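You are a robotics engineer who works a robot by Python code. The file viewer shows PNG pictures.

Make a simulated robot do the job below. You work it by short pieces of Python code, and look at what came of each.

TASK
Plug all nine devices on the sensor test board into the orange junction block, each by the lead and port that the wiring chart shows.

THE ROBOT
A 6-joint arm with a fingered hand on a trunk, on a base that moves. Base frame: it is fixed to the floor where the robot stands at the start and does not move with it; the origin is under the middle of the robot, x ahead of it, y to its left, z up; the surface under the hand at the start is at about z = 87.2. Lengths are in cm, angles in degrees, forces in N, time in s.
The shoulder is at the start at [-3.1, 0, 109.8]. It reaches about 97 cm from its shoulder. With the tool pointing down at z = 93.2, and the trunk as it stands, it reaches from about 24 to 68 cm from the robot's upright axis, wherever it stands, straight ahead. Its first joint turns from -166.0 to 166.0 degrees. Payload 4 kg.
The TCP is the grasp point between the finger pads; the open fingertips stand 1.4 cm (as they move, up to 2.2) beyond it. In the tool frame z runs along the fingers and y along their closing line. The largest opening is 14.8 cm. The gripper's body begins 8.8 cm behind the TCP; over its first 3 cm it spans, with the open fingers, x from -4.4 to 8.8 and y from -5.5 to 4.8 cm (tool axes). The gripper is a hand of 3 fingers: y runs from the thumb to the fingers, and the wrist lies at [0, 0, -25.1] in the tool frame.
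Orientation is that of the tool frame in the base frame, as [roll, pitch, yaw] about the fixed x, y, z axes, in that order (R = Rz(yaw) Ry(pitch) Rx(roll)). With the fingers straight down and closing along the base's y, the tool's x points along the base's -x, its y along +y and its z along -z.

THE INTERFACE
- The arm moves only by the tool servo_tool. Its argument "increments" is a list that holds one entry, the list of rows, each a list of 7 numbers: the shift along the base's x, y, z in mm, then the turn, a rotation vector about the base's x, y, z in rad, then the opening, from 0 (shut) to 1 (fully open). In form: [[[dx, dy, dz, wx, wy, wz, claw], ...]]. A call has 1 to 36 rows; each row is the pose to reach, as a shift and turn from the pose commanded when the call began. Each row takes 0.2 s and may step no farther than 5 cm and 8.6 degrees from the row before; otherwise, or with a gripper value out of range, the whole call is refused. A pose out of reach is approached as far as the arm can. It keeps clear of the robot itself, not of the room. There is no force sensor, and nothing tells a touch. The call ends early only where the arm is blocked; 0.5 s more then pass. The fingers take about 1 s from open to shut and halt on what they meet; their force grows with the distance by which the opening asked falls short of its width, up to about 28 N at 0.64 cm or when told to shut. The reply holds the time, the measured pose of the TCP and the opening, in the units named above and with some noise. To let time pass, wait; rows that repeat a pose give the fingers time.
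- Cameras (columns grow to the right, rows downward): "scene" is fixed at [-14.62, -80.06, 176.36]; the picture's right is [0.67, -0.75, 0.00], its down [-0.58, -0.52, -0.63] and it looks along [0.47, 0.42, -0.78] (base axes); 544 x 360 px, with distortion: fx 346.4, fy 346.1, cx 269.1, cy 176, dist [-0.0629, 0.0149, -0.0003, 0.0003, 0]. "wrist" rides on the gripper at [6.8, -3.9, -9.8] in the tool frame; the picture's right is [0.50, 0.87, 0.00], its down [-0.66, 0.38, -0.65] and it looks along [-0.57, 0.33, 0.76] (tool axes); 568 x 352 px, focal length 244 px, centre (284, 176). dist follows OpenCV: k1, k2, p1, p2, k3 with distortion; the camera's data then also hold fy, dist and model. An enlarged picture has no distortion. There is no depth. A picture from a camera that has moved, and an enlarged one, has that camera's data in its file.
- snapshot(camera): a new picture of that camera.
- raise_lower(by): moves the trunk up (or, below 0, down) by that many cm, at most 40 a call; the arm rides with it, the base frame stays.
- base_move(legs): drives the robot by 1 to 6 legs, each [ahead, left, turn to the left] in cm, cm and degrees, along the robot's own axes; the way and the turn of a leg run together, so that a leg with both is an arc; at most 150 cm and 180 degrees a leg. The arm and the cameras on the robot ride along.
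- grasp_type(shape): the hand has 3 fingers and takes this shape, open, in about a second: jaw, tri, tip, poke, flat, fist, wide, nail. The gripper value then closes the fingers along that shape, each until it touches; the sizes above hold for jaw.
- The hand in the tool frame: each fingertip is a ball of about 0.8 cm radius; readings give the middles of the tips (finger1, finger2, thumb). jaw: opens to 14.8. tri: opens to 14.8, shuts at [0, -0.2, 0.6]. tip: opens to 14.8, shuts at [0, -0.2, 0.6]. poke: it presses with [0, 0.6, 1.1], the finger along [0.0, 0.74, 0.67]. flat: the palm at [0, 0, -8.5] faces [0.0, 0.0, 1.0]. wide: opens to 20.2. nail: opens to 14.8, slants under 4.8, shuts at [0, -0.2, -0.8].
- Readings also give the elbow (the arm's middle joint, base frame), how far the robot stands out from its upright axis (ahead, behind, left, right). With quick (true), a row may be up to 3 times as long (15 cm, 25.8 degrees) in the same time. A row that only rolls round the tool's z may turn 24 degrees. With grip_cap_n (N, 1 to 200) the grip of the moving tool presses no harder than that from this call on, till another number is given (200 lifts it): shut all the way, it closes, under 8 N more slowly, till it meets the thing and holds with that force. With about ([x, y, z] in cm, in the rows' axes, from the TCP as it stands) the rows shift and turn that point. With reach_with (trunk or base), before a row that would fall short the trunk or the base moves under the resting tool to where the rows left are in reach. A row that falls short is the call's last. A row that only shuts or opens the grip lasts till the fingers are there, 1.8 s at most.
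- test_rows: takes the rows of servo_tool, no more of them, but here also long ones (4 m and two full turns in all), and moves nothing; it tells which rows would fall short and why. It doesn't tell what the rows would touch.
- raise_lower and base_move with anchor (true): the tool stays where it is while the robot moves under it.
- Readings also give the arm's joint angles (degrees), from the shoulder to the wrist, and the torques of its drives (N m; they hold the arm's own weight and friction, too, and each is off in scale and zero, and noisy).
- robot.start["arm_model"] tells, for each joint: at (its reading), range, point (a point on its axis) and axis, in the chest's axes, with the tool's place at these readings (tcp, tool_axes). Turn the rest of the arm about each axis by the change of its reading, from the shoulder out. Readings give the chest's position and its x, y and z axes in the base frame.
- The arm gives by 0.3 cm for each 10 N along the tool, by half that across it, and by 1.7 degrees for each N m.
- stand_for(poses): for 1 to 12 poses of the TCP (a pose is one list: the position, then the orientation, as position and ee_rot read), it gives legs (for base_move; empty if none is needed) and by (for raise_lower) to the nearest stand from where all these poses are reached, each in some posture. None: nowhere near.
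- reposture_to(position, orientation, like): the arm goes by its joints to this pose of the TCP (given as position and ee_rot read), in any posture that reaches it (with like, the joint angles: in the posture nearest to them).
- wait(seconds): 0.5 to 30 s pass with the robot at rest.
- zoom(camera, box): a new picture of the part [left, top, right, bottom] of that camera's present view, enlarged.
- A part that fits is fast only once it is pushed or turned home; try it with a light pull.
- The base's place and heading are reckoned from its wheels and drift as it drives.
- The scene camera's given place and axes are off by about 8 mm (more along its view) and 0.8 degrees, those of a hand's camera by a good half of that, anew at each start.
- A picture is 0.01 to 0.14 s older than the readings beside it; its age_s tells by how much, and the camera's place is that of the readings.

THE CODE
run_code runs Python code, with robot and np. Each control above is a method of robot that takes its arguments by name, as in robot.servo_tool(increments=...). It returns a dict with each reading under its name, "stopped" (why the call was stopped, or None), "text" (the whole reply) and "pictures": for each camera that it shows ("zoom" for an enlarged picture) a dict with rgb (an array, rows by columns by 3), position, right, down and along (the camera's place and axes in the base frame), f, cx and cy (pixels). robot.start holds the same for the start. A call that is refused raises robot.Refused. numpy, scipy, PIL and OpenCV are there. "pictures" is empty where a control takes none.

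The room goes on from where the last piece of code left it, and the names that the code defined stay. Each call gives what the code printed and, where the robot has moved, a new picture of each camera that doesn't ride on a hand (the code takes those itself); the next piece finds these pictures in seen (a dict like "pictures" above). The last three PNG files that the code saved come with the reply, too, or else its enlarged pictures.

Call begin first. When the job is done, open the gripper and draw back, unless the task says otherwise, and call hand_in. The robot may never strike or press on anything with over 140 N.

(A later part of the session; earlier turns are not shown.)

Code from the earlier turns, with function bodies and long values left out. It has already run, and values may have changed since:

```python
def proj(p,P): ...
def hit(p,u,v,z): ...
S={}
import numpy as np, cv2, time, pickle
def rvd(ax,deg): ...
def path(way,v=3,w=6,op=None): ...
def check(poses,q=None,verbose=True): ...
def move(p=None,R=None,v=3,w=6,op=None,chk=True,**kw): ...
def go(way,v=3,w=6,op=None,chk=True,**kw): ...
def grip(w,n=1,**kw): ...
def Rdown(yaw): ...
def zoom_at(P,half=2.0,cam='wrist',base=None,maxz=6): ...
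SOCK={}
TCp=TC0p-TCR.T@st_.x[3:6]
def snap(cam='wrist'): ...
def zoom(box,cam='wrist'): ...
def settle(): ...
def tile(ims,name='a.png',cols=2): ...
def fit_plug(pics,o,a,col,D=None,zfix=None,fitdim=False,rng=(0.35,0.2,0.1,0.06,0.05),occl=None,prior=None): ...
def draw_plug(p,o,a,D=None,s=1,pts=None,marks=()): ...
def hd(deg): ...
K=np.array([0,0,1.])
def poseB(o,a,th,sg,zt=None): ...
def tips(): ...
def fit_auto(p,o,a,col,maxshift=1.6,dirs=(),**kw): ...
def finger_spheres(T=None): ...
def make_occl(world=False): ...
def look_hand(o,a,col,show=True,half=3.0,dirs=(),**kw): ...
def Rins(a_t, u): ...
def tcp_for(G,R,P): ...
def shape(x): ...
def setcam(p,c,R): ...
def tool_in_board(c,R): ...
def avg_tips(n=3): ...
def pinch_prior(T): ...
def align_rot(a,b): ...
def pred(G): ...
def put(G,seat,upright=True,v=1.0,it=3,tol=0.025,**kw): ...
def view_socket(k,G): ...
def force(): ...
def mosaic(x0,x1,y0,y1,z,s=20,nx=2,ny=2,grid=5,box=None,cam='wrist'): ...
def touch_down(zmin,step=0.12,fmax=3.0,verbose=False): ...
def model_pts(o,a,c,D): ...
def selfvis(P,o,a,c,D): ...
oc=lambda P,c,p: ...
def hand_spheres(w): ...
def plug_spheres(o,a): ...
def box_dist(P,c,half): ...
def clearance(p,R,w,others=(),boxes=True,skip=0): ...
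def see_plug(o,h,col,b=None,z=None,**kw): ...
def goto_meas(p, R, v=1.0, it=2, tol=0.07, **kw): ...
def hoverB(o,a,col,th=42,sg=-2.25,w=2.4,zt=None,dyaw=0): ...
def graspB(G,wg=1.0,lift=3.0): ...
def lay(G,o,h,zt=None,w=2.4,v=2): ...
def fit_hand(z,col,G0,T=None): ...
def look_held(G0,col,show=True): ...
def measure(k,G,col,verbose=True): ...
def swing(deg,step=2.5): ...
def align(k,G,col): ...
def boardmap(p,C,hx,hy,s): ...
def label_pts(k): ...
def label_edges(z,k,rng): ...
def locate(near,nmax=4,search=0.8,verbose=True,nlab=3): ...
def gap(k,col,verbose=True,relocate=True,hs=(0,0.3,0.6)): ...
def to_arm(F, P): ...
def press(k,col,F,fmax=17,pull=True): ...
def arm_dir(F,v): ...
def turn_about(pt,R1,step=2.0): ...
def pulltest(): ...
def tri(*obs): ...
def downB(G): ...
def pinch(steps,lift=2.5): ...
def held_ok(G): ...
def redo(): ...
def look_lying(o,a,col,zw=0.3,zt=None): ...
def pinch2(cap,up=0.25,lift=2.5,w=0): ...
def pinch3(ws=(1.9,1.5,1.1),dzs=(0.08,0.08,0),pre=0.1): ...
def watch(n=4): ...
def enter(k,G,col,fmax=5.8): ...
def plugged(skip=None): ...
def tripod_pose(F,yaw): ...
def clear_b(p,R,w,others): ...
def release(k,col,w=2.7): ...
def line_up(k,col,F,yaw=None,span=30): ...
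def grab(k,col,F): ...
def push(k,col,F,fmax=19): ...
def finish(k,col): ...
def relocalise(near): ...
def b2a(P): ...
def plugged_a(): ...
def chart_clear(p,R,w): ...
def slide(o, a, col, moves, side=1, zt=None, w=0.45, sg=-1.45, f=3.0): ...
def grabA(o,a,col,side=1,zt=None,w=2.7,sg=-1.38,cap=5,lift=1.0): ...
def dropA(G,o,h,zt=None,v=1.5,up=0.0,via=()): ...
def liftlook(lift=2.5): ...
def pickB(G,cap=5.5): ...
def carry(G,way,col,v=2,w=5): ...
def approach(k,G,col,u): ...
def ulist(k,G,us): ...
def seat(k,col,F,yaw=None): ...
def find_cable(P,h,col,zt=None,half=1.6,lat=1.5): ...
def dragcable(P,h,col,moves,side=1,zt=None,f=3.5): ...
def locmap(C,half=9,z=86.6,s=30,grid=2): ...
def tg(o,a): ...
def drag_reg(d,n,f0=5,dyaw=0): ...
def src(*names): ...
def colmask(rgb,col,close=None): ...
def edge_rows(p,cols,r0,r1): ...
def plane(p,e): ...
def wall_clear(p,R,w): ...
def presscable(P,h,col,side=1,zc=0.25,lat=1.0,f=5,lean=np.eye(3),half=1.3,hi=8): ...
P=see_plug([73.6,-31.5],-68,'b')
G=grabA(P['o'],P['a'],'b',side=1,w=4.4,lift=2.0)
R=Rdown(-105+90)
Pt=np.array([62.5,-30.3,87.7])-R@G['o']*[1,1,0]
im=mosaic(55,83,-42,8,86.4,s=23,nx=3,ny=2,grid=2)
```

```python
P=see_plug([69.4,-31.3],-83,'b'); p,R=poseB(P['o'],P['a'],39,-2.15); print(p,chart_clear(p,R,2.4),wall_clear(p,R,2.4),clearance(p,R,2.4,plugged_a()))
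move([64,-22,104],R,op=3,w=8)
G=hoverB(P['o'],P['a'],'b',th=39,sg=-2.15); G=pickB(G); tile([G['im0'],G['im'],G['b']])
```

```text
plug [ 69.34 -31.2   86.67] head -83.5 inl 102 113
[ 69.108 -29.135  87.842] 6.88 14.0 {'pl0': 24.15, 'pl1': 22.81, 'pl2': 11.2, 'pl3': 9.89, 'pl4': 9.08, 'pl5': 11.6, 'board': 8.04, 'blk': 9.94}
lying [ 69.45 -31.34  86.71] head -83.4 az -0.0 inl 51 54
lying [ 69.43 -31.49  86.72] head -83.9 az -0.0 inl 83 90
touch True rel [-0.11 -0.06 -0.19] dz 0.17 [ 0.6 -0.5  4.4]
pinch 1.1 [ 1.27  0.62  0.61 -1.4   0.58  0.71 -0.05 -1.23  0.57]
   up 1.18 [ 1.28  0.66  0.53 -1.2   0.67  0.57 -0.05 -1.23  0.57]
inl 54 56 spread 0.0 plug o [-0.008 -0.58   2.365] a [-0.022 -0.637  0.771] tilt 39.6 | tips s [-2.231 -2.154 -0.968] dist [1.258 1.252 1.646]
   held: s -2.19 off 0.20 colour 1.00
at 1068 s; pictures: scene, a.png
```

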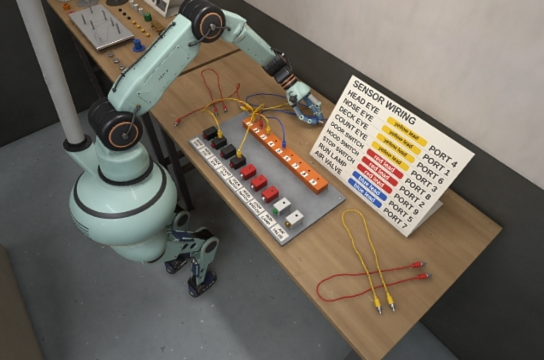

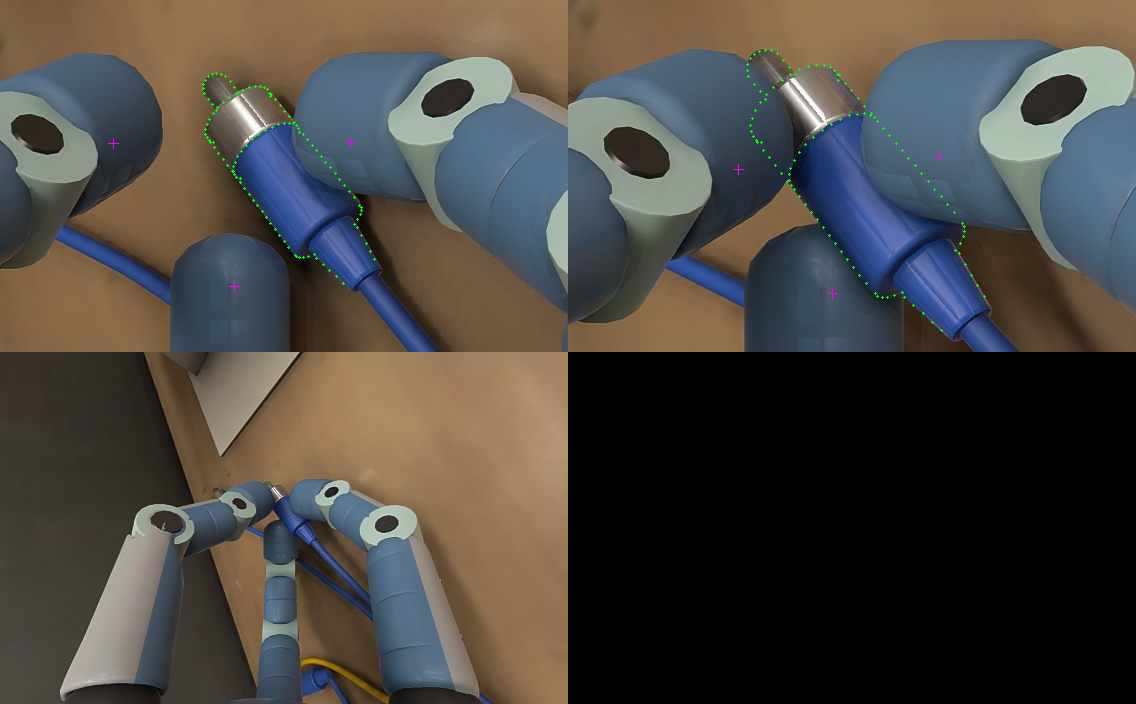

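```python
ulist('P7',G,[-160,-140,-120,-100])
R=Rins(G['a'],-140); R1=rvd(K,-45)@S['cR']
way=[(np.array([62,-29,93.]),rvd(K,-25)@S['cR']),(np.array([55,-30,99.]),R1),(tcp_for(G,R,b2a(SOCK['P7'])+[0,0,7]),R)]
ps=path(way,2,5,None); print(check(ps,verbose=False),[chart_clear(q[0],q[1],1.1) for q in ps[::2]])
print([min(v for n,v in clearance(q[0],q[1],1.1,plugged_a()).items()) for q in ps[::2]])
```

```text
-160 plugs 5.8 chart 8.45 q [  65.   34.    0.  105.   62.   57. -131.] 0.0
-140 plugs 6.37 chart 7.95 q [  64.   40.    0.   91.   50.   69. -135.] 0.0
-120 plugs 6.82 chart 6.82 q [  62.   47.    0.   77.   39.   82. -140.] 0.0
-100 plugs 7.17 chart 6.08 q [  58.   53.    0.   62.   30.   94. -148.] 0.0
(np.float64(6.432936838479787e-09), np.float64(6.3363982844704285), array([  65.439,   34.404,    0.   ,   89.705,   47.289,   74.8  , -129.272])) [6.96, 6.5, 6.24, 5.56, 6.03, 6.1, 5.27, 4.6, 4.45, 4.96, 5.94, 7.0, 8.09, 9.2, 10.27]
[8.21, 7.0, 6.54, 6.01, 5.65, 5.45, 4.96, 4.67, 4.62, 4.83, 5.27, 5.91, 6.71, 7.25, 7.16]
at 1068 s; pictures: none, as the robot has not moved
```

```python
G=carry(G,way,'b'); im0=zoom([170,55,400,205],'scene')
G=approach('P7',G,'b',-140); tile([G['im'],G['b'],im0,zoom([170,55,400,205],'scene')])
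```

```text
tilt 39 61 65   held: s -2.22 off 0.31 colour 1.00
  tilt 40 56 58   held: s -2.24 off 0.25 colour 1.00
  tilt 43 57 59   held: s -2.23 off 0.32 colour 1.00
rings ['P7', 'P6', 'P8'] labels ['P7', 'P6', 'P8'] 84 rot [-0.04 -0.05 -0.02] shift [-0.14  0.07  0.1 ] res 0.2
inl 57 60 spread 0.0 plug o [-0.013 -0.585  2.442] a [-0.009 -0.683  0.73 ] tilt 43.1 | tips s [-2.262 -2.214 -0.769] dist [1.244 1.26  1.918]
  seat [-0.075 -0.128  2.981] tip [-0.076 -0.128  2.231] axis [-0.002 -0.001 -1.   ]
rings ['P7', 'P6', 'P4'] labels ['P7', 'P6', 'P8'] 79 rot [-0.   -0.13  0.  ] shift [ 0.03 -0.03  0.24] res 0.2
inl 55 57 spread 0.37 plug o [-0.028 -0.593  2.441] a [-0.015 -0.685  0.729] tilt 43.2 | tips s [-2.274 -2.21  -0.77 ] dist [1.245 1.259 1.914]
  seat [ 0.03  -0.046  2.155] tip [ 0.034 -0.047  1.405] axis [ 0.005 -0.002 -1.   ]
rings ['P7', 'P6'] labels ['P7', 'P6', 'P8'] 61 rot [-0.01 -0.13 -0.01] shift [-0.13 -0.01  0.25] res 0.2
inl 53 54 spread 0.69 plug o [-0.019 -0.618  2.388] a [-0.011 -0.685  0.728] tilt 43.3 | tips s [-2.247 -2.193 -0.746] dist [1.233 1.244 1.86 ]
  seat [-0.129  0.06   1.387] tip [-0.128  0.061  0.637] axis [ 0.002  0.001 -1.   ]
   held: s -2.22 off 0.29 colour 0.92
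at 1082 s; pictures: scene, a.png
```

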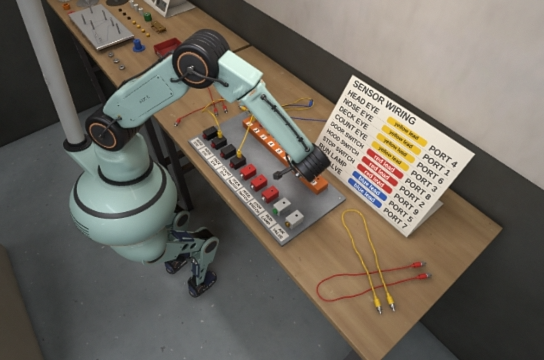

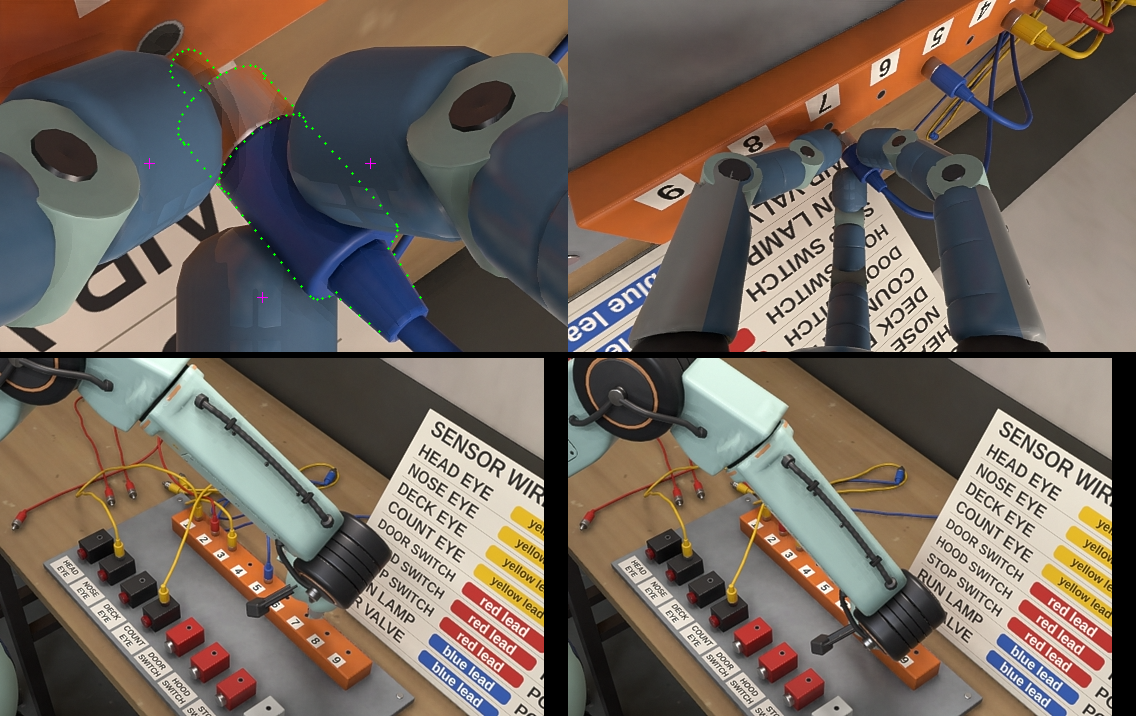

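```python
def plugin(k,G,col):
    ok=enter(k,G,col); F=gap(k,col,hs=(0.3,0.5,0.7)); ims=[F['im']]
    if not(ok and F['gap']<0.72 and np.hypot(*(F['o']-SOCK[k])[:2])<0.2): tile(ims+[snap()]); print('NOT ENTERED?'); return F
    F=release(k,col); ims.append(F['im'])
    if F['gap']>0.8 or F['a'][2]>-0.95 or F['nin']<40: tile(ims+[snap()]); print('CHECK after release'); return F
    F=seat(k,col,F); tile(ims+[F['im'],snap()]); return F
F=plugin('P7',G,'b')
```

```text
start [-0.02  0.06] 1.12
   [0.02 0.01] 0.93 [ 0.3 -0.1  0.3]
   [ 0.05 -0.06] 0.78 [ 0.8 -0.5  1.5]
   [-0.06 -0.07] 0.57 [ 0.1 -0.4  3.1]
   [-0.1   0.02] 0.39 [0.3 0.2 3.6]
   [ 0.02 -0.01] 0.56 [0.1 0.  5.3]
   [-0.05  0.01] 0.34 [ 0.8 -0.4  6.5]
rings ['P6'] labels ['P7', 'P6', 'P9'] 70 rot [-0.01 -0.1  -0.  ] shift [-0.1  -0.02  0.17] res 0.2
gap P7 [-0.02  0.01  0.5 ] axis [ 0.04 -0.01 -1.  ] inl 48 50 [(0.5, 48), (0.51, 46), (0.5, 48), (0.76, 20), (0.66, 28)]
rings ['P6'] labels ['P7', 'P6', 'P9'] 62 rot [ 0.06 -0.01 -0.05] shift [-0.03 -0.01  0.15] res 0.3
gap P7 [-0.1  -0.06  0.76] axis [ 0.11  0.06 -0.99] inl 37 45 [(0.18, 27), (0.76, 37)]
CHECK after release
at 1091 s; pictures: scene, a.png
```

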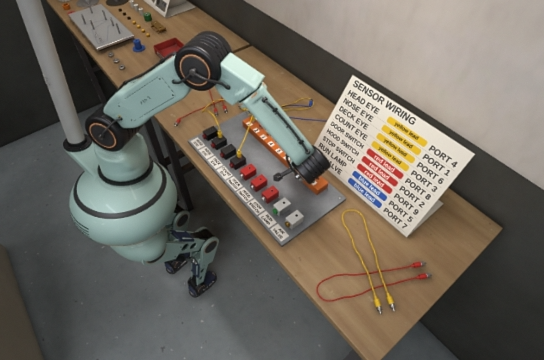

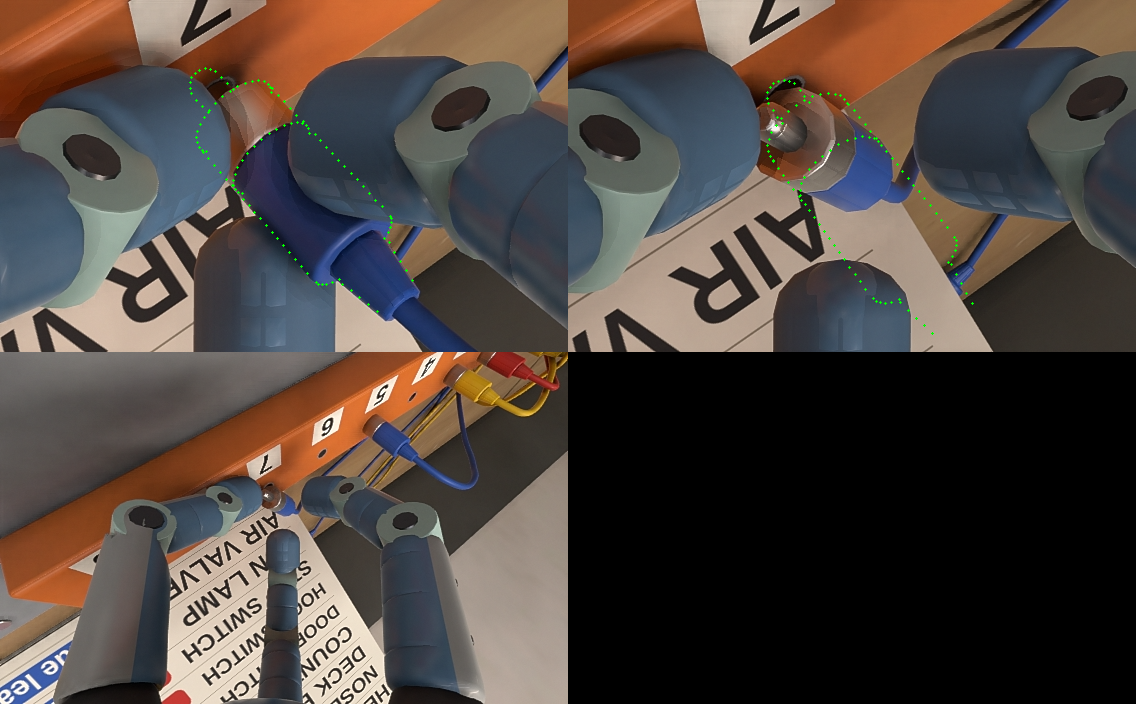

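```python
b=snap(); c,Rc=locate('P7'); b=S['locb']
z=setcam(zoom_at(SOCK['P7']+[1,0.5,0.8],3.2,base=b),c,Rc); tp,tR=tool_in_board(c,Rc); oc0=make_occl(); oc=lambda P,cc,p: oc0((P-tp)@tR,TCp,p)
rs=[]
for hh in(-160,-145,-130):
  for el in(0,20,40):
    for zz in(90.8,91.5):
        o=hit(z,*proj(z,SOCK['P7']+[0,0,0.8]),zz); a=np.r_[hd(hh)[:2]*np.cos(np.radians(el)),np.sin(np.radians(el))]
        try: rs.append(fit_plug([z],o,a,'b',occl=oc,rng=(0.6,0.3,0.15,0.08,0.05)))
        except Exception as e: pass
F=max(rs,key=lambda r:r['nin']); print(F['o']-SOCK['P7'],F['a'],F['nin'],F['nall']); print('tips',tp+tips()@tR.T-SOCK['P7'])
tile([draw_plug(z,F['o'],F['a']),z,b,zoom([255,130,345,190],'scene')])
```

```text
rings ['P6'] labels ['P7', 'P6', 'P9'] 62 rot [ 0.06 -0.02 -0.05] shift [-0.03 -0.01  0.15] res 0.3
[-1.67  -0.466  1.633] [-0.91  -0.144  0.389] 92 103
tips [[-1.283  1.372  3.091]
 [ 1.202 -1.358  3.047]
 [-1.724 -1.473  0.934]]
at 1091 s; pictures: a.png
```

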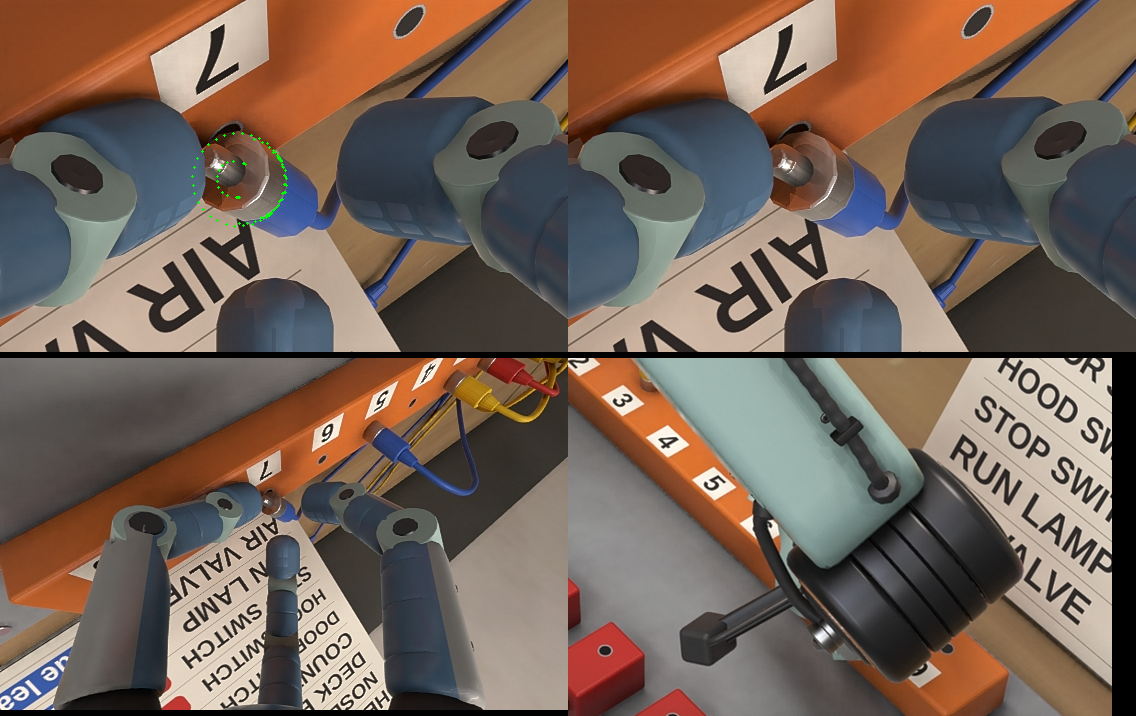

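```python
move(S['cp']-3*S['cR'][:,2],None,v=0.4); settle(); im0=snap()
move(S['cp']+[0,2,9],None,v=1.5,op=6)
move([50,-26,112],rvd([0,1,0],5)@Rdown(50),op=14.8); settle()
im=mosaic(42,83,-46,2,86.4,s=22,nx=3,ny=2,grid=2); im.save('m.png'); tile([im0,snap(),zoom([230,85,345,175],'scene')])
```

```text
at 1099 s; pictures: scene, m.png, a.png
```

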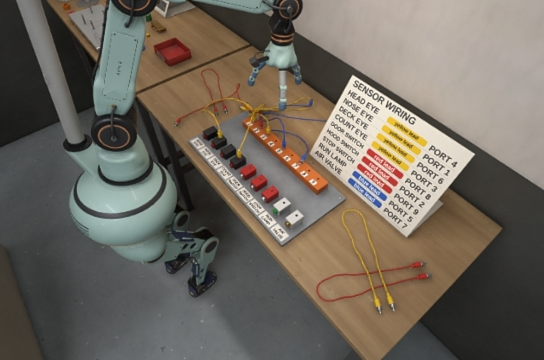

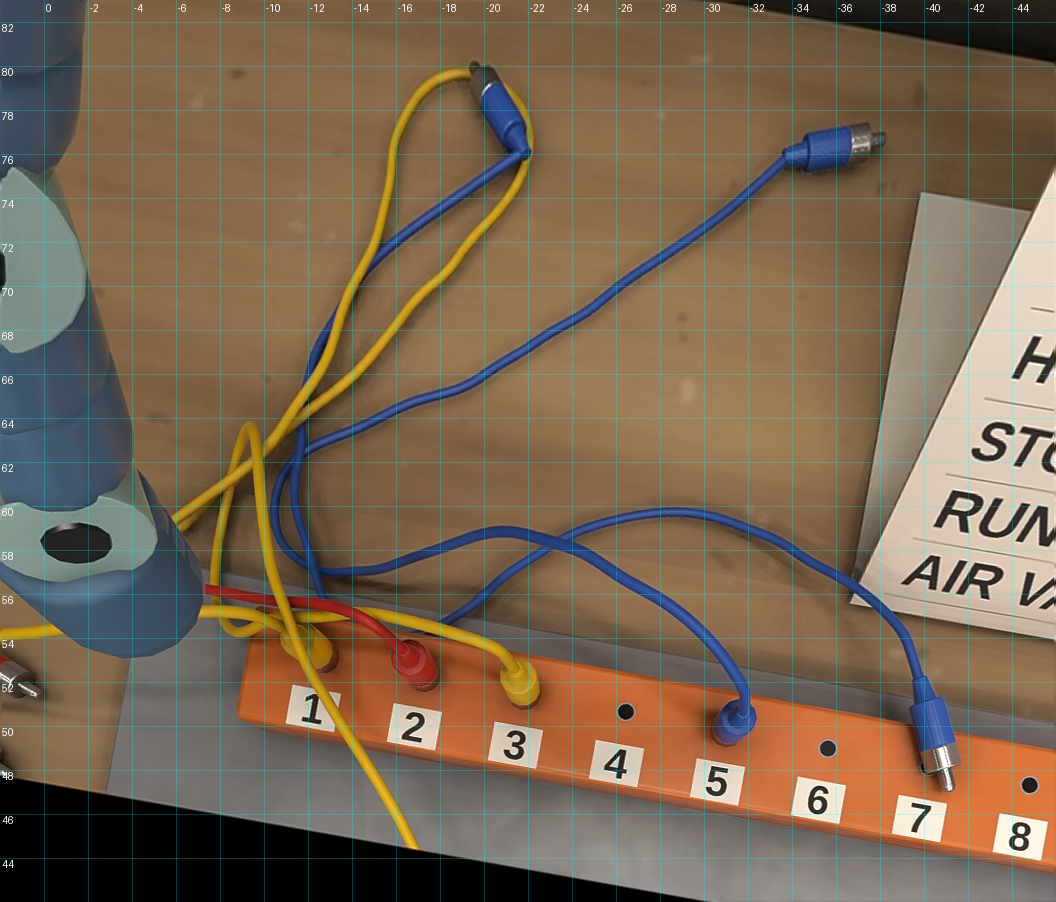

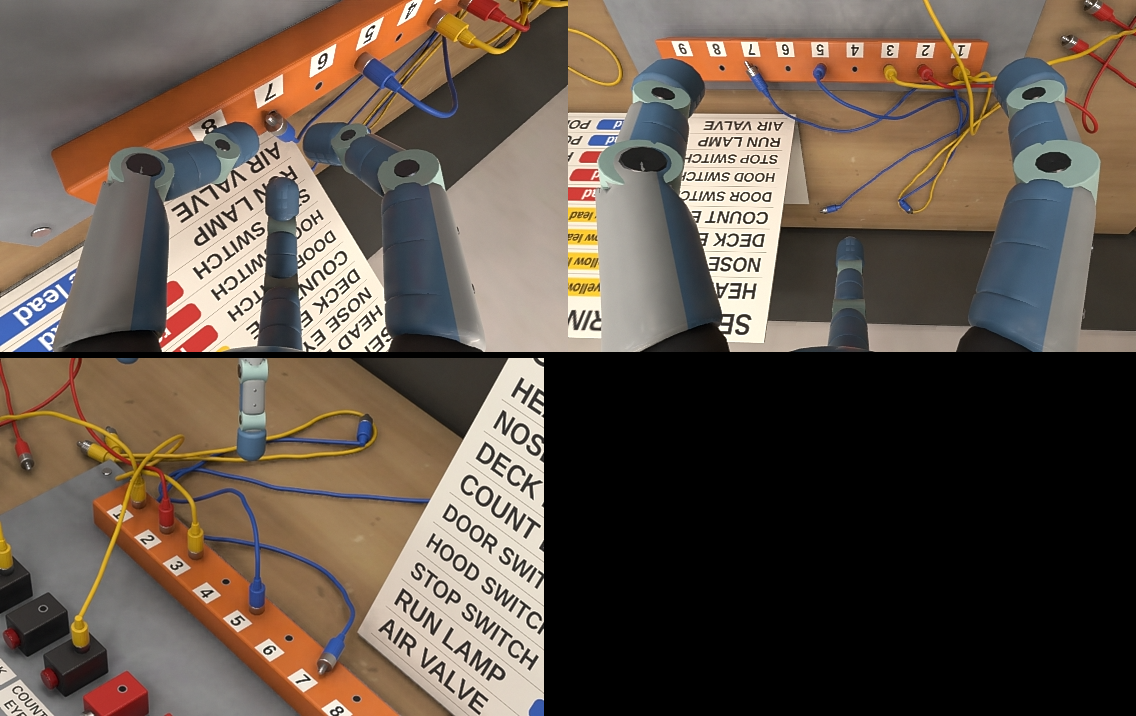

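```python
src('press','swing','turn_about','put','force'); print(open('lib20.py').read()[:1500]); 
import dis
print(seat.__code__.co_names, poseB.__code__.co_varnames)
P=see_plug([47.9,-38.9],-172,'b',z=90.75); tile([P['im']])
```

```text
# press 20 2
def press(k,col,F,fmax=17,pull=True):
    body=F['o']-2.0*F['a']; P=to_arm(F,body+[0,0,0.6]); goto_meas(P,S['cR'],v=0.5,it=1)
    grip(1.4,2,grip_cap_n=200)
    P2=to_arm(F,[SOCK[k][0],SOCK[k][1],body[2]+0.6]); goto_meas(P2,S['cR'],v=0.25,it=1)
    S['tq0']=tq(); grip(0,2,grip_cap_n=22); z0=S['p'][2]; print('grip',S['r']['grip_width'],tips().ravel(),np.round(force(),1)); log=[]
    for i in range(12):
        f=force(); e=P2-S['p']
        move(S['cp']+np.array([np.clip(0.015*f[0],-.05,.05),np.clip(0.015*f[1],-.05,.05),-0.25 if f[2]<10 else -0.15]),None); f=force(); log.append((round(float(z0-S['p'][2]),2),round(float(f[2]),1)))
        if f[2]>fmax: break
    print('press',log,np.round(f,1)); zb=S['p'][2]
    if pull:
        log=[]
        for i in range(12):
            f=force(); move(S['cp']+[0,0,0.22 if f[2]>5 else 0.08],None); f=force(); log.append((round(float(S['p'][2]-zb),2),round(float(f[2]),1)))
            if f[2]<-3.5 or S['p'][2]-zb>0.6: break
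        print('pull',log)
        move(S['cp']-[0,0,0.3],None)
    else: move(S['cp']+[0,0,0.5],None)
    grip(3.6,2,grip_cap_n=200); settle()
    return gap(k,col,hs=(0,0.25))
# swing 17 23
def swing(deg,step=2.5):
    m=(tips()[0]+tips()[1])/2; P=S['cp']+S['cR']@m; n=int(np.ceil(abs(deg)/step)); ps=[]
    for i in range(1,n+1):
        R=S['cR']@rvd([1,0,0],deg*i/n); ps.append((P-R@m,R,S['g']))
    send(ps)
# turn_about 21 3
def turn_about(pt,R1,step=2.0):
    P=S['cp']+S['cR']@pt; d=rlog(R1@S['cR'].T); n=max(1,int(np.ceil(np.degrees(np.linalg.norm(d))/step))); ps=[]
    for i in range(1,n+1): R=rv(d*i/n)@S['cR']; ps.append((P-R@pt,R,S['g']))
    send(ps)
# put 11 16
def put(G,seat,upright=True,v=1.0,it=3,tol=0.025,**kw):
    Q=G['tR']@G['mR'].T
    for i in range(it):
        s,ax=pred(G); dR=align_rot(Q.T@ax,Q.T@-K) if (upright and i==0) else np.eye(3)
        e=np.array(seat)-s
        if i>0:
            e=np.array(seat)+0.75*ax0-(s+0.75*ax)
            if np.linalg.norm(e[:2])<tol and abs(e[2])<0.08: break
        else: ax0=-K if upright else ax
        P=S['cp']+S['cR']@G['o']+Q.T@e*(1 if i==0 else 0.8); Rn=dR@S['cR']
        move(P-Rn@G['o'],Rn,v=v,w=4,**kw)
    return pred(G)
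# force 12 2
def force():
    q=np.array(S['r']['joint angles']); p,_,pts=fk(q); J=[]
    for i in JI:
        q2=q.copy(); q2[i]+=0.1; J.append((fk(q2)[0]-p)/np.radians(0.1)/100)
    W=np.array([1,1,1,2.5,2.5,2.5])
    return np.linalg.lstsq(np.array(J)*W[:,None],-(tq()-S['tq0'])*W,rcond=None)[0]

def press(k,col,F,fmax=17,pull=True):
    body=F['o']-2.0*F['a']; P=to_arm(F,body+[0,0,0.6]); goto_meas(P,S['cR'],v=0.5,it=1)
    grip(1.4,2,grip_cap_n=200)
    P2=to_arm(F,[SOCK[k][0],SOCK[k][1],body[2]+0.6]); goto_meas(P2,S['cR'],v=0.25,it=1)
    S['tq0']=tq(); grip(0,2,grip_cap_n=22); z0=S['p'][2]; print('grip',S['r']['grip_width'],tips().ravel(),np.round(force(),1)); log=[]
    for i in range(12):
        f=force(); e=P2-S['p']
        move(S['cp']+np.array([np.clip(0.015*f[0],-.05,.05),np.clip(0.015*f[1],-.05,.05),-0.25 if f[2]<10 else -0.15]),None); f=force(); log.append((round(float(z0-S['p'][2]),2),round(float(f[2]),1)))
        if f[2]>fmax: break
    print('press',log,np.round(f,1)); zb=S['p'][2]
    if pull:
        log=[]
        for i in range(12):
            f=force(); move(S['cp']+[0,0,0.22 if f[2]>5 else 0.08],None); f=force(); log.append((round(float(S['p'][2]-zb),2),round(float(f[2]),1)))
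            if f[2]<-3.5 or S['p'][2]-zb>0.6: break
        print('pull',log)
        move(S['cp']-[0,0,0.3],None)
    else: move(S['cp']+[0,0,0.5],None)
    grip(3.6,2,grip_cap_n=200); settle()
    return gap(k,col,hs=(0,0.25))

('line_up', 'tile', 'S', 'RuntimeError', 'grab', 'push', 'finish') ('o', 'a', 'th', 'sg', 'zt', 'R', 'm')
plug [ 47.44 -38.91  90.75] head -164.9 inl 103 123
at 1099 s; pictures: a.png
```

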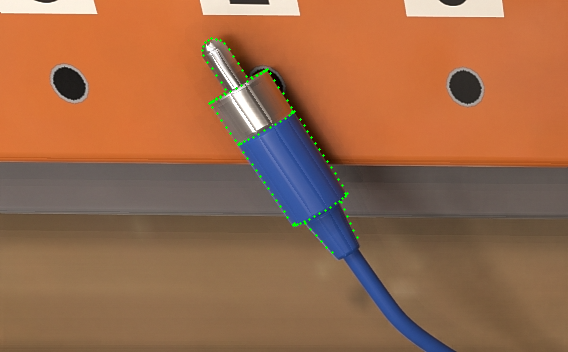

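```python
move([48,-34,106],Rdown(-20),op=4,w=8)
G=grabA(P['o'],P['a'],'b',side=1,zt=90.06,w=2.9,lift=1.5); tile([G['im0'],G['im'],snap()])
```

```text
chart 3.13
lying [ 47.32 -38.79  90.72] head -164.9 az 0.0 inl 83 91
touch True [-0.05  0.05  0.17]
grabA 1.81 [ 1.44  0.86  0.57 -1.17  0.69  0.53  0.   -1.6   0.67]
inl 60 64 plug o [-1.554 -0.651  1.093] a [-0.995 -0.095  0.014] tilt 89.2 | tips s [-3.246 -0.509 -1.462] dist [1.27  1.524 1.165]
at 1112 s; pictures: scene, a.png
```

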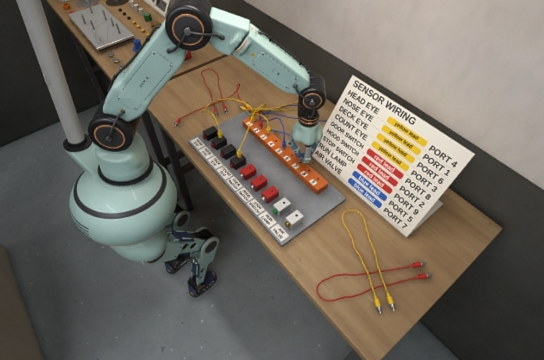

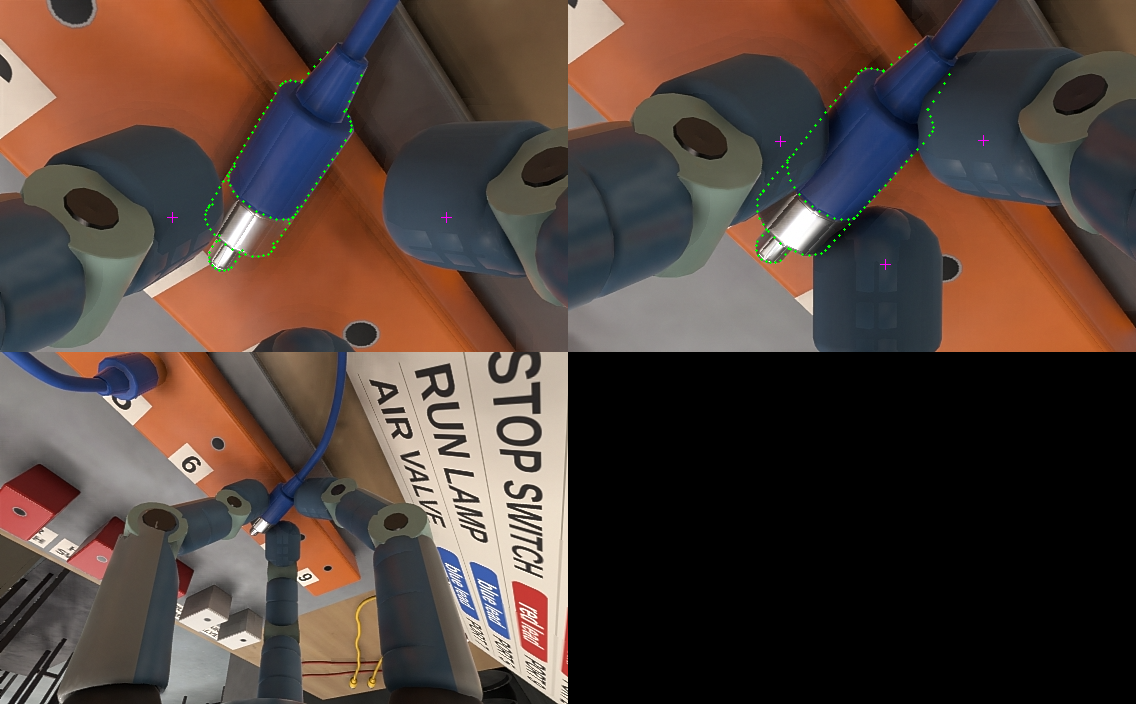

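```python
via=[(np.array([49,-37.5,100.5]),S['cR']),(np.array([53,-31,101.]),Rdown(-45)),(np.array([63,-29,97.]),Rdown(-5))]
ps=path(via+[(np.array([68,-30,88.]),Rdown(12))],1.5,5,None); print(min(chart_clear(q[0],q[1],1.8) for q in ps))
o=dropA(G,[68,-31.3],-78,up=1.0,v=1.5,via=via)
move(S['cp']+[0,3,8],None,op=6); 
move([58,-20,108],rvd([0,1,0],5)@Rdown(60),op=14.8); settle()
im=mosaic(48,83,-42,4,86.4,s=23,nx=3,ny=2,grid=2); im.save('m.png')
```

```text
1.75
at 1126 s; pictures: scene, m.png
```

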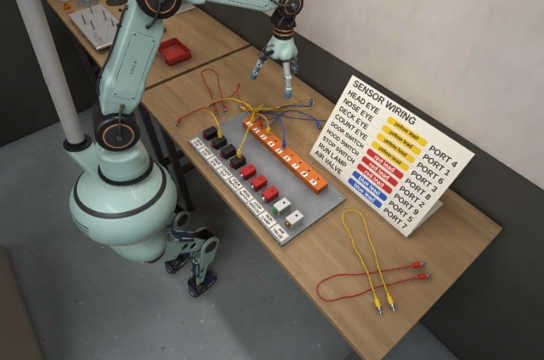

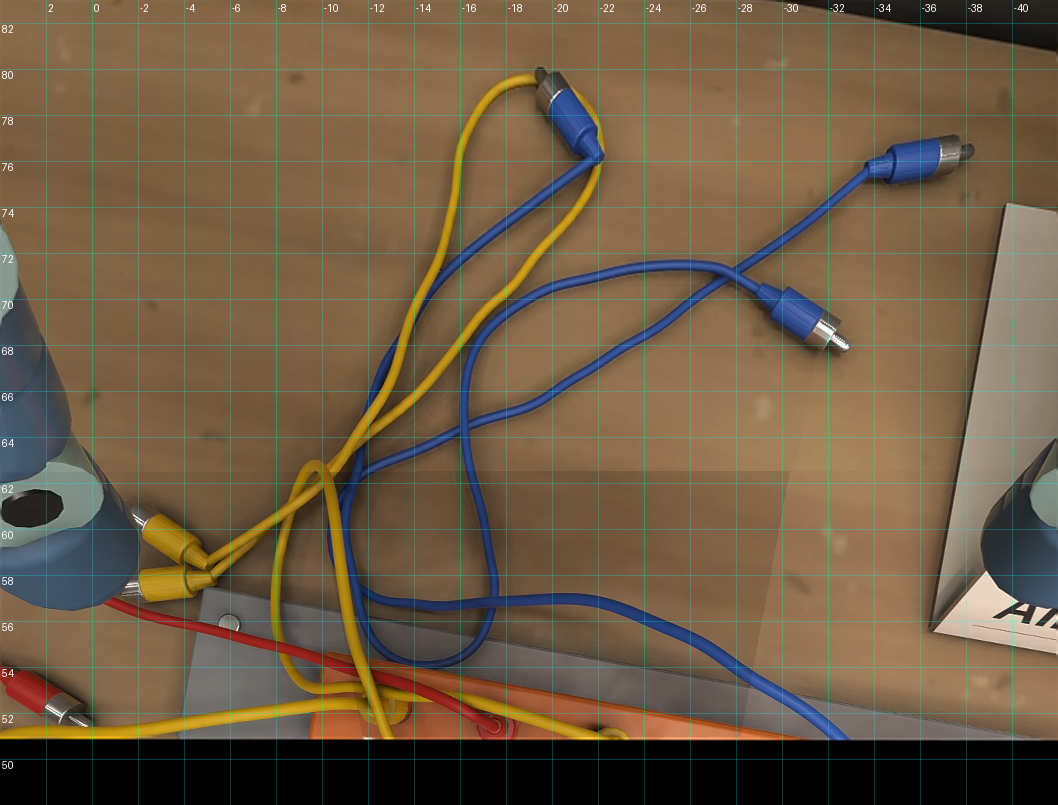

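```python
P=see_plug([68.4,-32.1],-125,'b'); p,R=poseB(P['o'],P['a'],39,-2.15); print(p,chart_clear(p,R,2.4),wall_clear(p,R,2.4),clearance(p,R,2.4,[(np.array([76.4,-37.6,86.7]),hd(-80))]))
move([65,-24,104],R,op=3,w=8)
G=hoverB(P['o'],P['a'],'b',th=39,sg=-2.15); G=pickB(G); tile([G['im0'],G['im'],G['b']])
```

```text
plug [ 68.2  -32.03  86.67] head -123.4 inl 109 131
[ 69.345 -30.299  87.842] 5.84 3.91 {'pl0': 3.75, 'board': 11.76, 'blk': 13.73}
lying [ 68.38 -32.18  86.67] head -123.1 az -0.0 inl 56 60
lying [ 68.47 -32.23  86.67] head -123.5 az -0.0 inl 79 85
touch True rel [ 0.13 -0.08  0.  ] dz 0.06 [0.5 0.  4. ]
pinch 1.37 [ 1.26  0.58  0.48 -1.27  0.58  0.52  0.02 -1.05  0.41]
   up 1.18 [ 1.28  0.71  0.58 -1.27  0.62  0.6  -0.04 -1.46  0.64]
inl 65 67 spread 0.0 plug o [ 0.025 -0.39   2.454] a [ 0.01  -0.585  0.811] tilt 35.8 | tips s [-2.15  -2.108 -0.845] dist [1.294 1.3   1.93 ]
   held: s -2.13 off 0.23 colour 1.00
at 1146 s; pictures: scene, a.png
```

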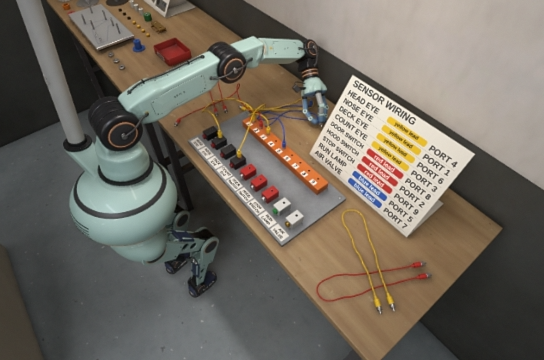

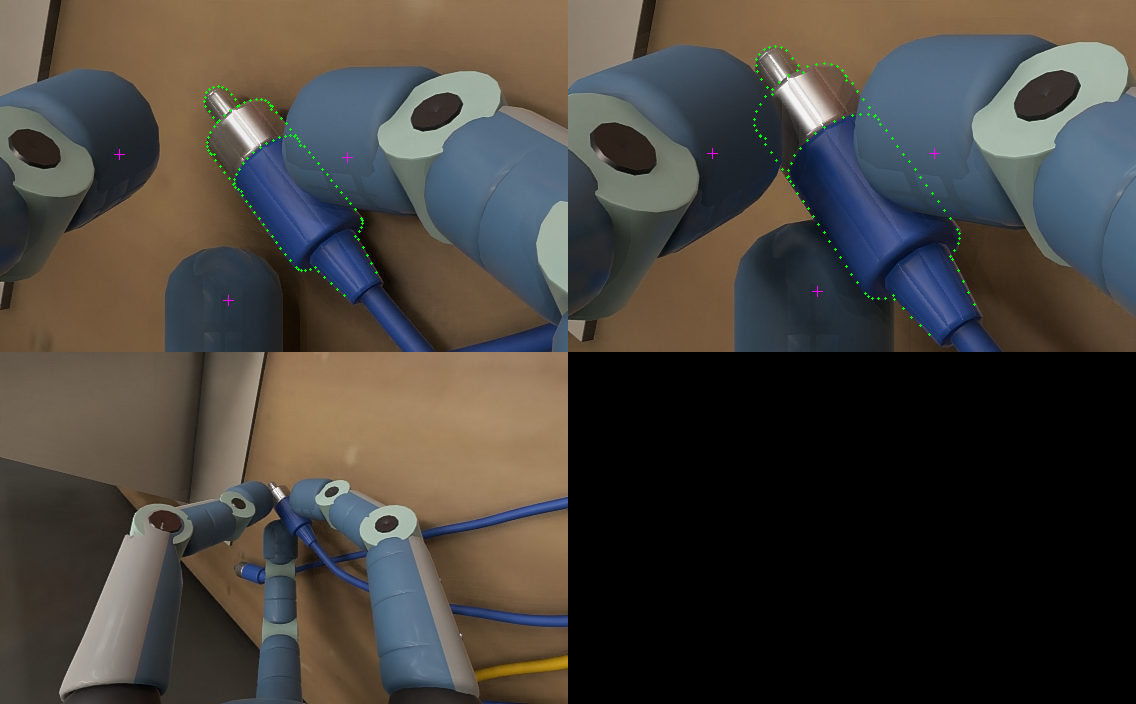

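```python
R=Rins(G['a'],-140)
way=[(np.array([63,-28,94.]),S['cR']),(np.array([55,-30,100.]),S['cR']),(tcp_for(G,R,b2a(SOCK['P7'])+[-2,-1,9]),R)]
ps=path(way,2,5,None); print(check(ps,verbose=False),min(chart_clear(q[0],q[1],1.1) for q in ps))
G=carry(G,way,'b'); G=approach('P7',G,'b',-140); ok=enter('P7',G,'b'); F=gap('P7','b',hs=(0.3,0.5,0.7)); G2=look_held(G,'b'); tile([F['im'],snap()])
```

```text
(np.float64(2.4063436466680486e-10), np.float64(9.296793980250797), array([  67.305,   30.472,    0.   ,   91.55 ,   44.639,   73.198, -128.396])) 5.24
  tilt 36 61 67   held: s -2.09 off 0.22 colour 1.00
  tilt 37 59 68   held: s -2.06 off 0.22 colour 1.00
  tilt 39 64 68   held: s -2.08 off 0.29 colour 1.00
rings ['P7', 'P6', 'P8'] labels ['P7', 'P6', 'P8'] 83 rot [ 0.04 -0.08 -0.09] shift [-0.1  -0.08  0.09] res 0.2
inl 65 70 spread 0.0 plug o [ 0.146 -0.418  2.379] a [ 0.015 -0.631  0.775] tilt 39.2 | tips s [-2.144 -2.112 -0.694] dist [1.211 1.213 1.914]
  seat [-0.13   0.101  3.241] tip [-0.137  0.115  2.491] axis [-0.009  0.019 -1.   ]
rings ['P7', 'P6', 'P4'] labels ['P7', 'P6', 'P8'] 78 rot [ 0.01 -0.08  0.  ] shift [-0.01  0.01  0.27] res 0.2
inl 61 64 spread 0.0 plug o [-0.003 -0.425  2.418] a [ 0.017 -0.639  0.769] tilt 39.7 | tips s [-2.144 -2.191 -0.707] dist [1.225 1.209 1.932]
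  seat [0.269 0.03  2.066] tip [0.263 0.026 1.316] axis [-0.008 -0.005 -1.   ]
rings ['P6', 'P4'] labels ['P7', 'P6', 'P8'] 61 rot [ 0.09 -0.02 -0.03] shift [-0.07  0.    0.18] res 0.2
inl 57 63 spread 0.0 plug o [-0.004 -0.435  2.431] a [ 0.016 -0.644  0.764] tilt 40.1 | tips s [-2.159 -2.205 -0.709] dist [1.23  1.214 1.939]
  seat [-0.229 -0.014  1.056] tip [-0.238 -0.022  0.306] axis [-0.013 -0.011 -1.   ]
   held: s -2.18 off 0.32 colour 0.90
start [0.02 0.09] 1.31
   [0.02 0.02] 0.85 [ 0.6 -0.1  0.8]
   [0.01 0.02] 0.8 [ 0.5 -0.1  1.3]
   [-0.02 -0.11] 0.43 [ 0.3 -0.2  2.9]
   [0.05 0.06] 0.36 [ 0.1 -0.9  4.4]
rings ['P6'] labels ['P7', 'P6', 'P9'] 71 rot [ 0.11  0.02 -0.06] shift [-0.08 -0.    0.24] res 0.2
gap P7 [0.01 0.06 0.62] axis [-0.01 -0.06 -1.  ] inl 52 56 [(0.36, 25), (0.62, 52), (0.62, 52), (0.63, 22)]
inl 56 61 spread 0.22 plug o [-0.089 -0.268  2.448] a [-0.056 -0.605  0.795] tilt 37.4 | tips s [-2.137 -2.075 -0.719] dist [1.285 1.271 2.044]
at 1167 s; pictures: scene, a.png
```

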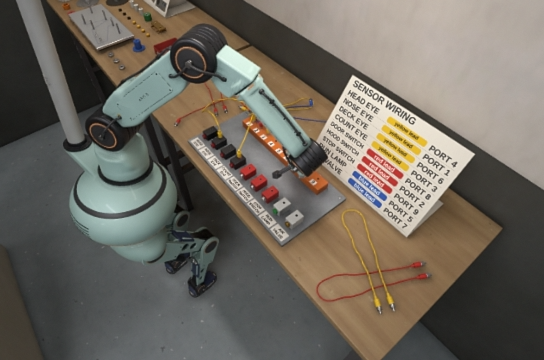

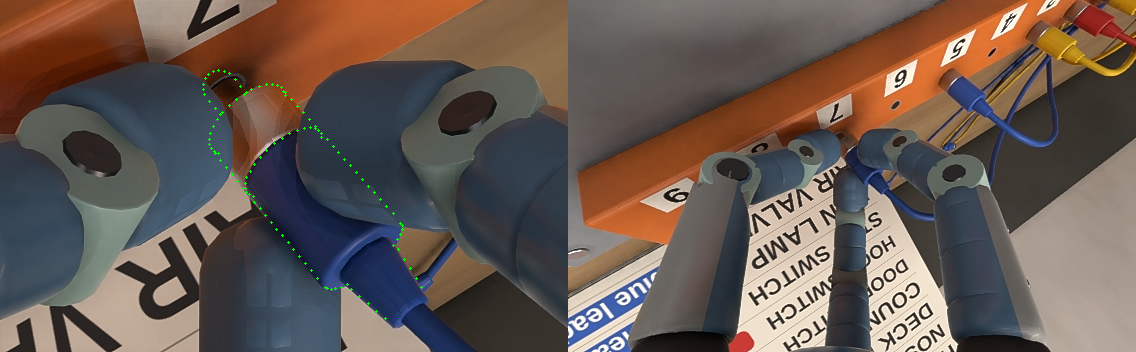

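```python
def pushB(k,col,F,n=6,fmax=11):
    for i in range(n):
        e=(F['o']-2.15*F['a']-SOCK[k])*[1,1,0]
        move(S['cp']-np.clip(arm_dir(F,e)*0.5,-0.08,0.08)+[0,0,-0.12],None); f=force()
        F=gap(k,col,verbose=False,hs=(F['gap'],max(F['gap']-0.3,0),0.0)); T=F['tp']+tips()@F['tR'].T-SOCK[k]
        print(np.round(f,1),'gap %.2f'%F['gap'],np.round(F['a'][:2],2),F['nin'],'tipz',np.round(T[:,2],2),'w',S['r']['grip_width'],tips()[:2].ravel())
        if f[2]>fmax or F['gap']<0.2 or F['a'][2]>-0.985 or T[2,2]<0.7: break
    return F
F=pushB('P7','b',F,n=5); tile([F['im'],snap()])
```

```text
[ 0.7 -0.5  4.7] gap 0.57 [ 0.   -0.04] 51 tipz [2.57 2.66 1.19] w 1.23 [ 1.28  0.75  0.63 -1.17  0.66  0.5 ]
[0.1 0.2 7.6] gap 0.50 [ 0.   -0.01] 51 tipz [2.47 2.56 1.09] w 1.19 [ 1.28  0.75  0.63 -1.17  0.66  0.5 ]
[0.1 0.  8.9] gap 0.44 [ 0.02 -0.  ] 51 tipz [2.39 2.48 1.  ] w 1.19 [ 1.28  0.75  0.63 -1.17  0.66  0.5 ]
[-0.5  0.2  9.8] gap 0.41 [0.01 0.03] 47 tipz [2.45 2.42 0.94] w 1.2 [ 1.15  0.89  0.59 -1.17  0.66  0.5 ]
[-0.8  0.1 11.3] gap 0.37 [0.01 0.02] 48 tipz [2.35 2.19 0.85] w 1.21 [ 1.12  0.87  0.58 -1.16  0.61  0.63]
at 1169 s; pictures: scene, a.png
```

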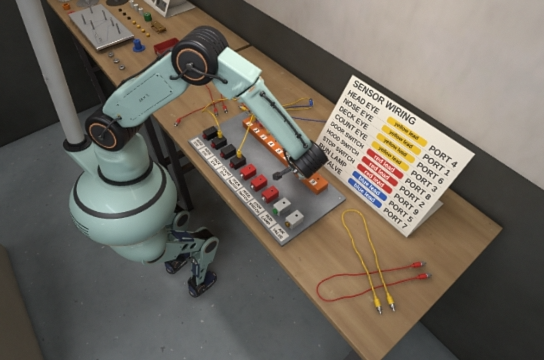

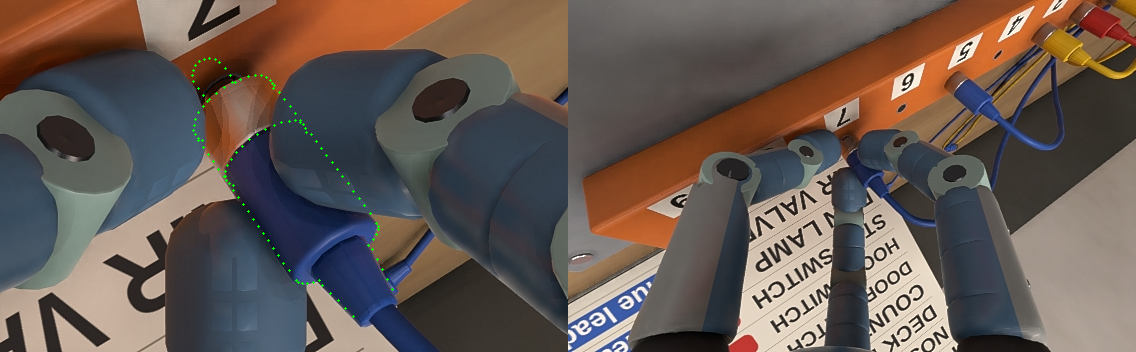

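```python
F=pushB('P7','b',F,n=3,fmax=15); tile([F['im'],snap()])
```

```text
[-1.1 -0.5 11. ] gap 0.36 [0.   0.01] 41 tipz [2.11 2.06 0.92] w 1.23 [ 1.06  0.72  0.61 -1.16  0.61  0.63]
[-0.2 -0.4 10. ] gap 0.38 [ 0.04 -0.06] 26 tipz [1.83 2.06 0.89] w 0.98 [ 1.16  0.44  0.59 -0.95  0.56  0.44]
[-3.2 -0.4 12.1] gap 0.35 [-0.02 -0.07] 26 tipz [1.86 2.04 0.88] w 0.99 [ 1.14  0.62  0.64 -0.96  0.72  0.53]
at 1171 s; pictures: scene, a.png
```

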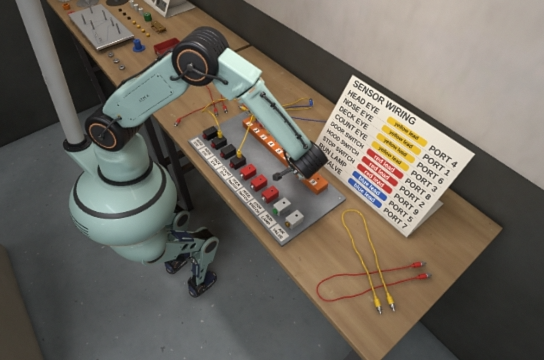

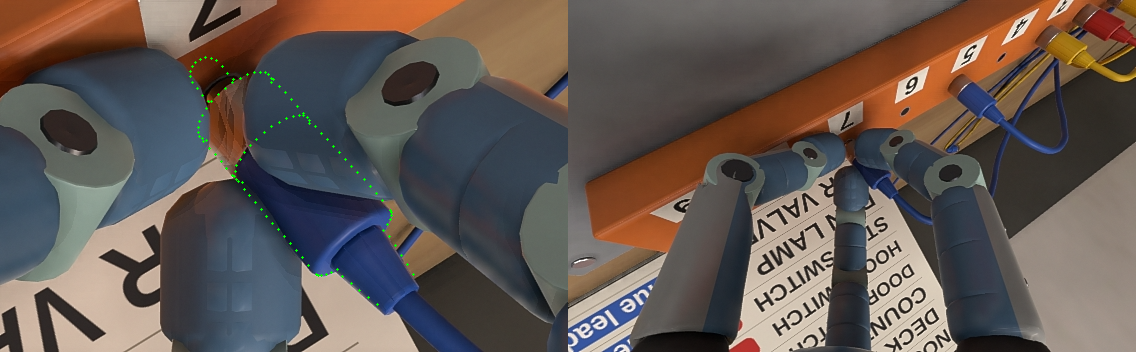

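```python
move(S['cp']+[0,0,0.3],None,v=0.2); print(np.round(force(),1))
F=gap('P7','b',hs=(0.35,0.6))
move(S['cp']+[0,0,0.1],None); grip(2.7,5,grip_cap_n=200); settle(); F=gap('P7','b',hs=(0.3,0.65)); tile([F['im'],snap()])
```

```text
[-0.4 -0.3  7.3]
rings ['P6'] labels ['P7', 'P6', 'P9'] 67 rot [-0.01 -0.06 -0.06] shift [-0.15  0.04  0.2 ] res 0.1
gap P7 [0.02 0.03 0.35] axis [-0.04 -0.06 -1.  ] inl 31 34 [(0.35, 30), (0.35, 31), (0.35, 30), (0.32, 21)]
rings ['P6'] labels ['P7', 'P6', 'P9'] 63 rot [ 0.04 -0.06 -0.09] shift [-0.07 -0.08  0.17] res 0.3
gap P7 [0.05 0.02 0.33] axis [-0.09 -0.05 -0.99] inl 85 90 [(0.33, 85), (0.33, 85), (0.33, 84)]
at 1175 s; pictures: scene, a.png
```

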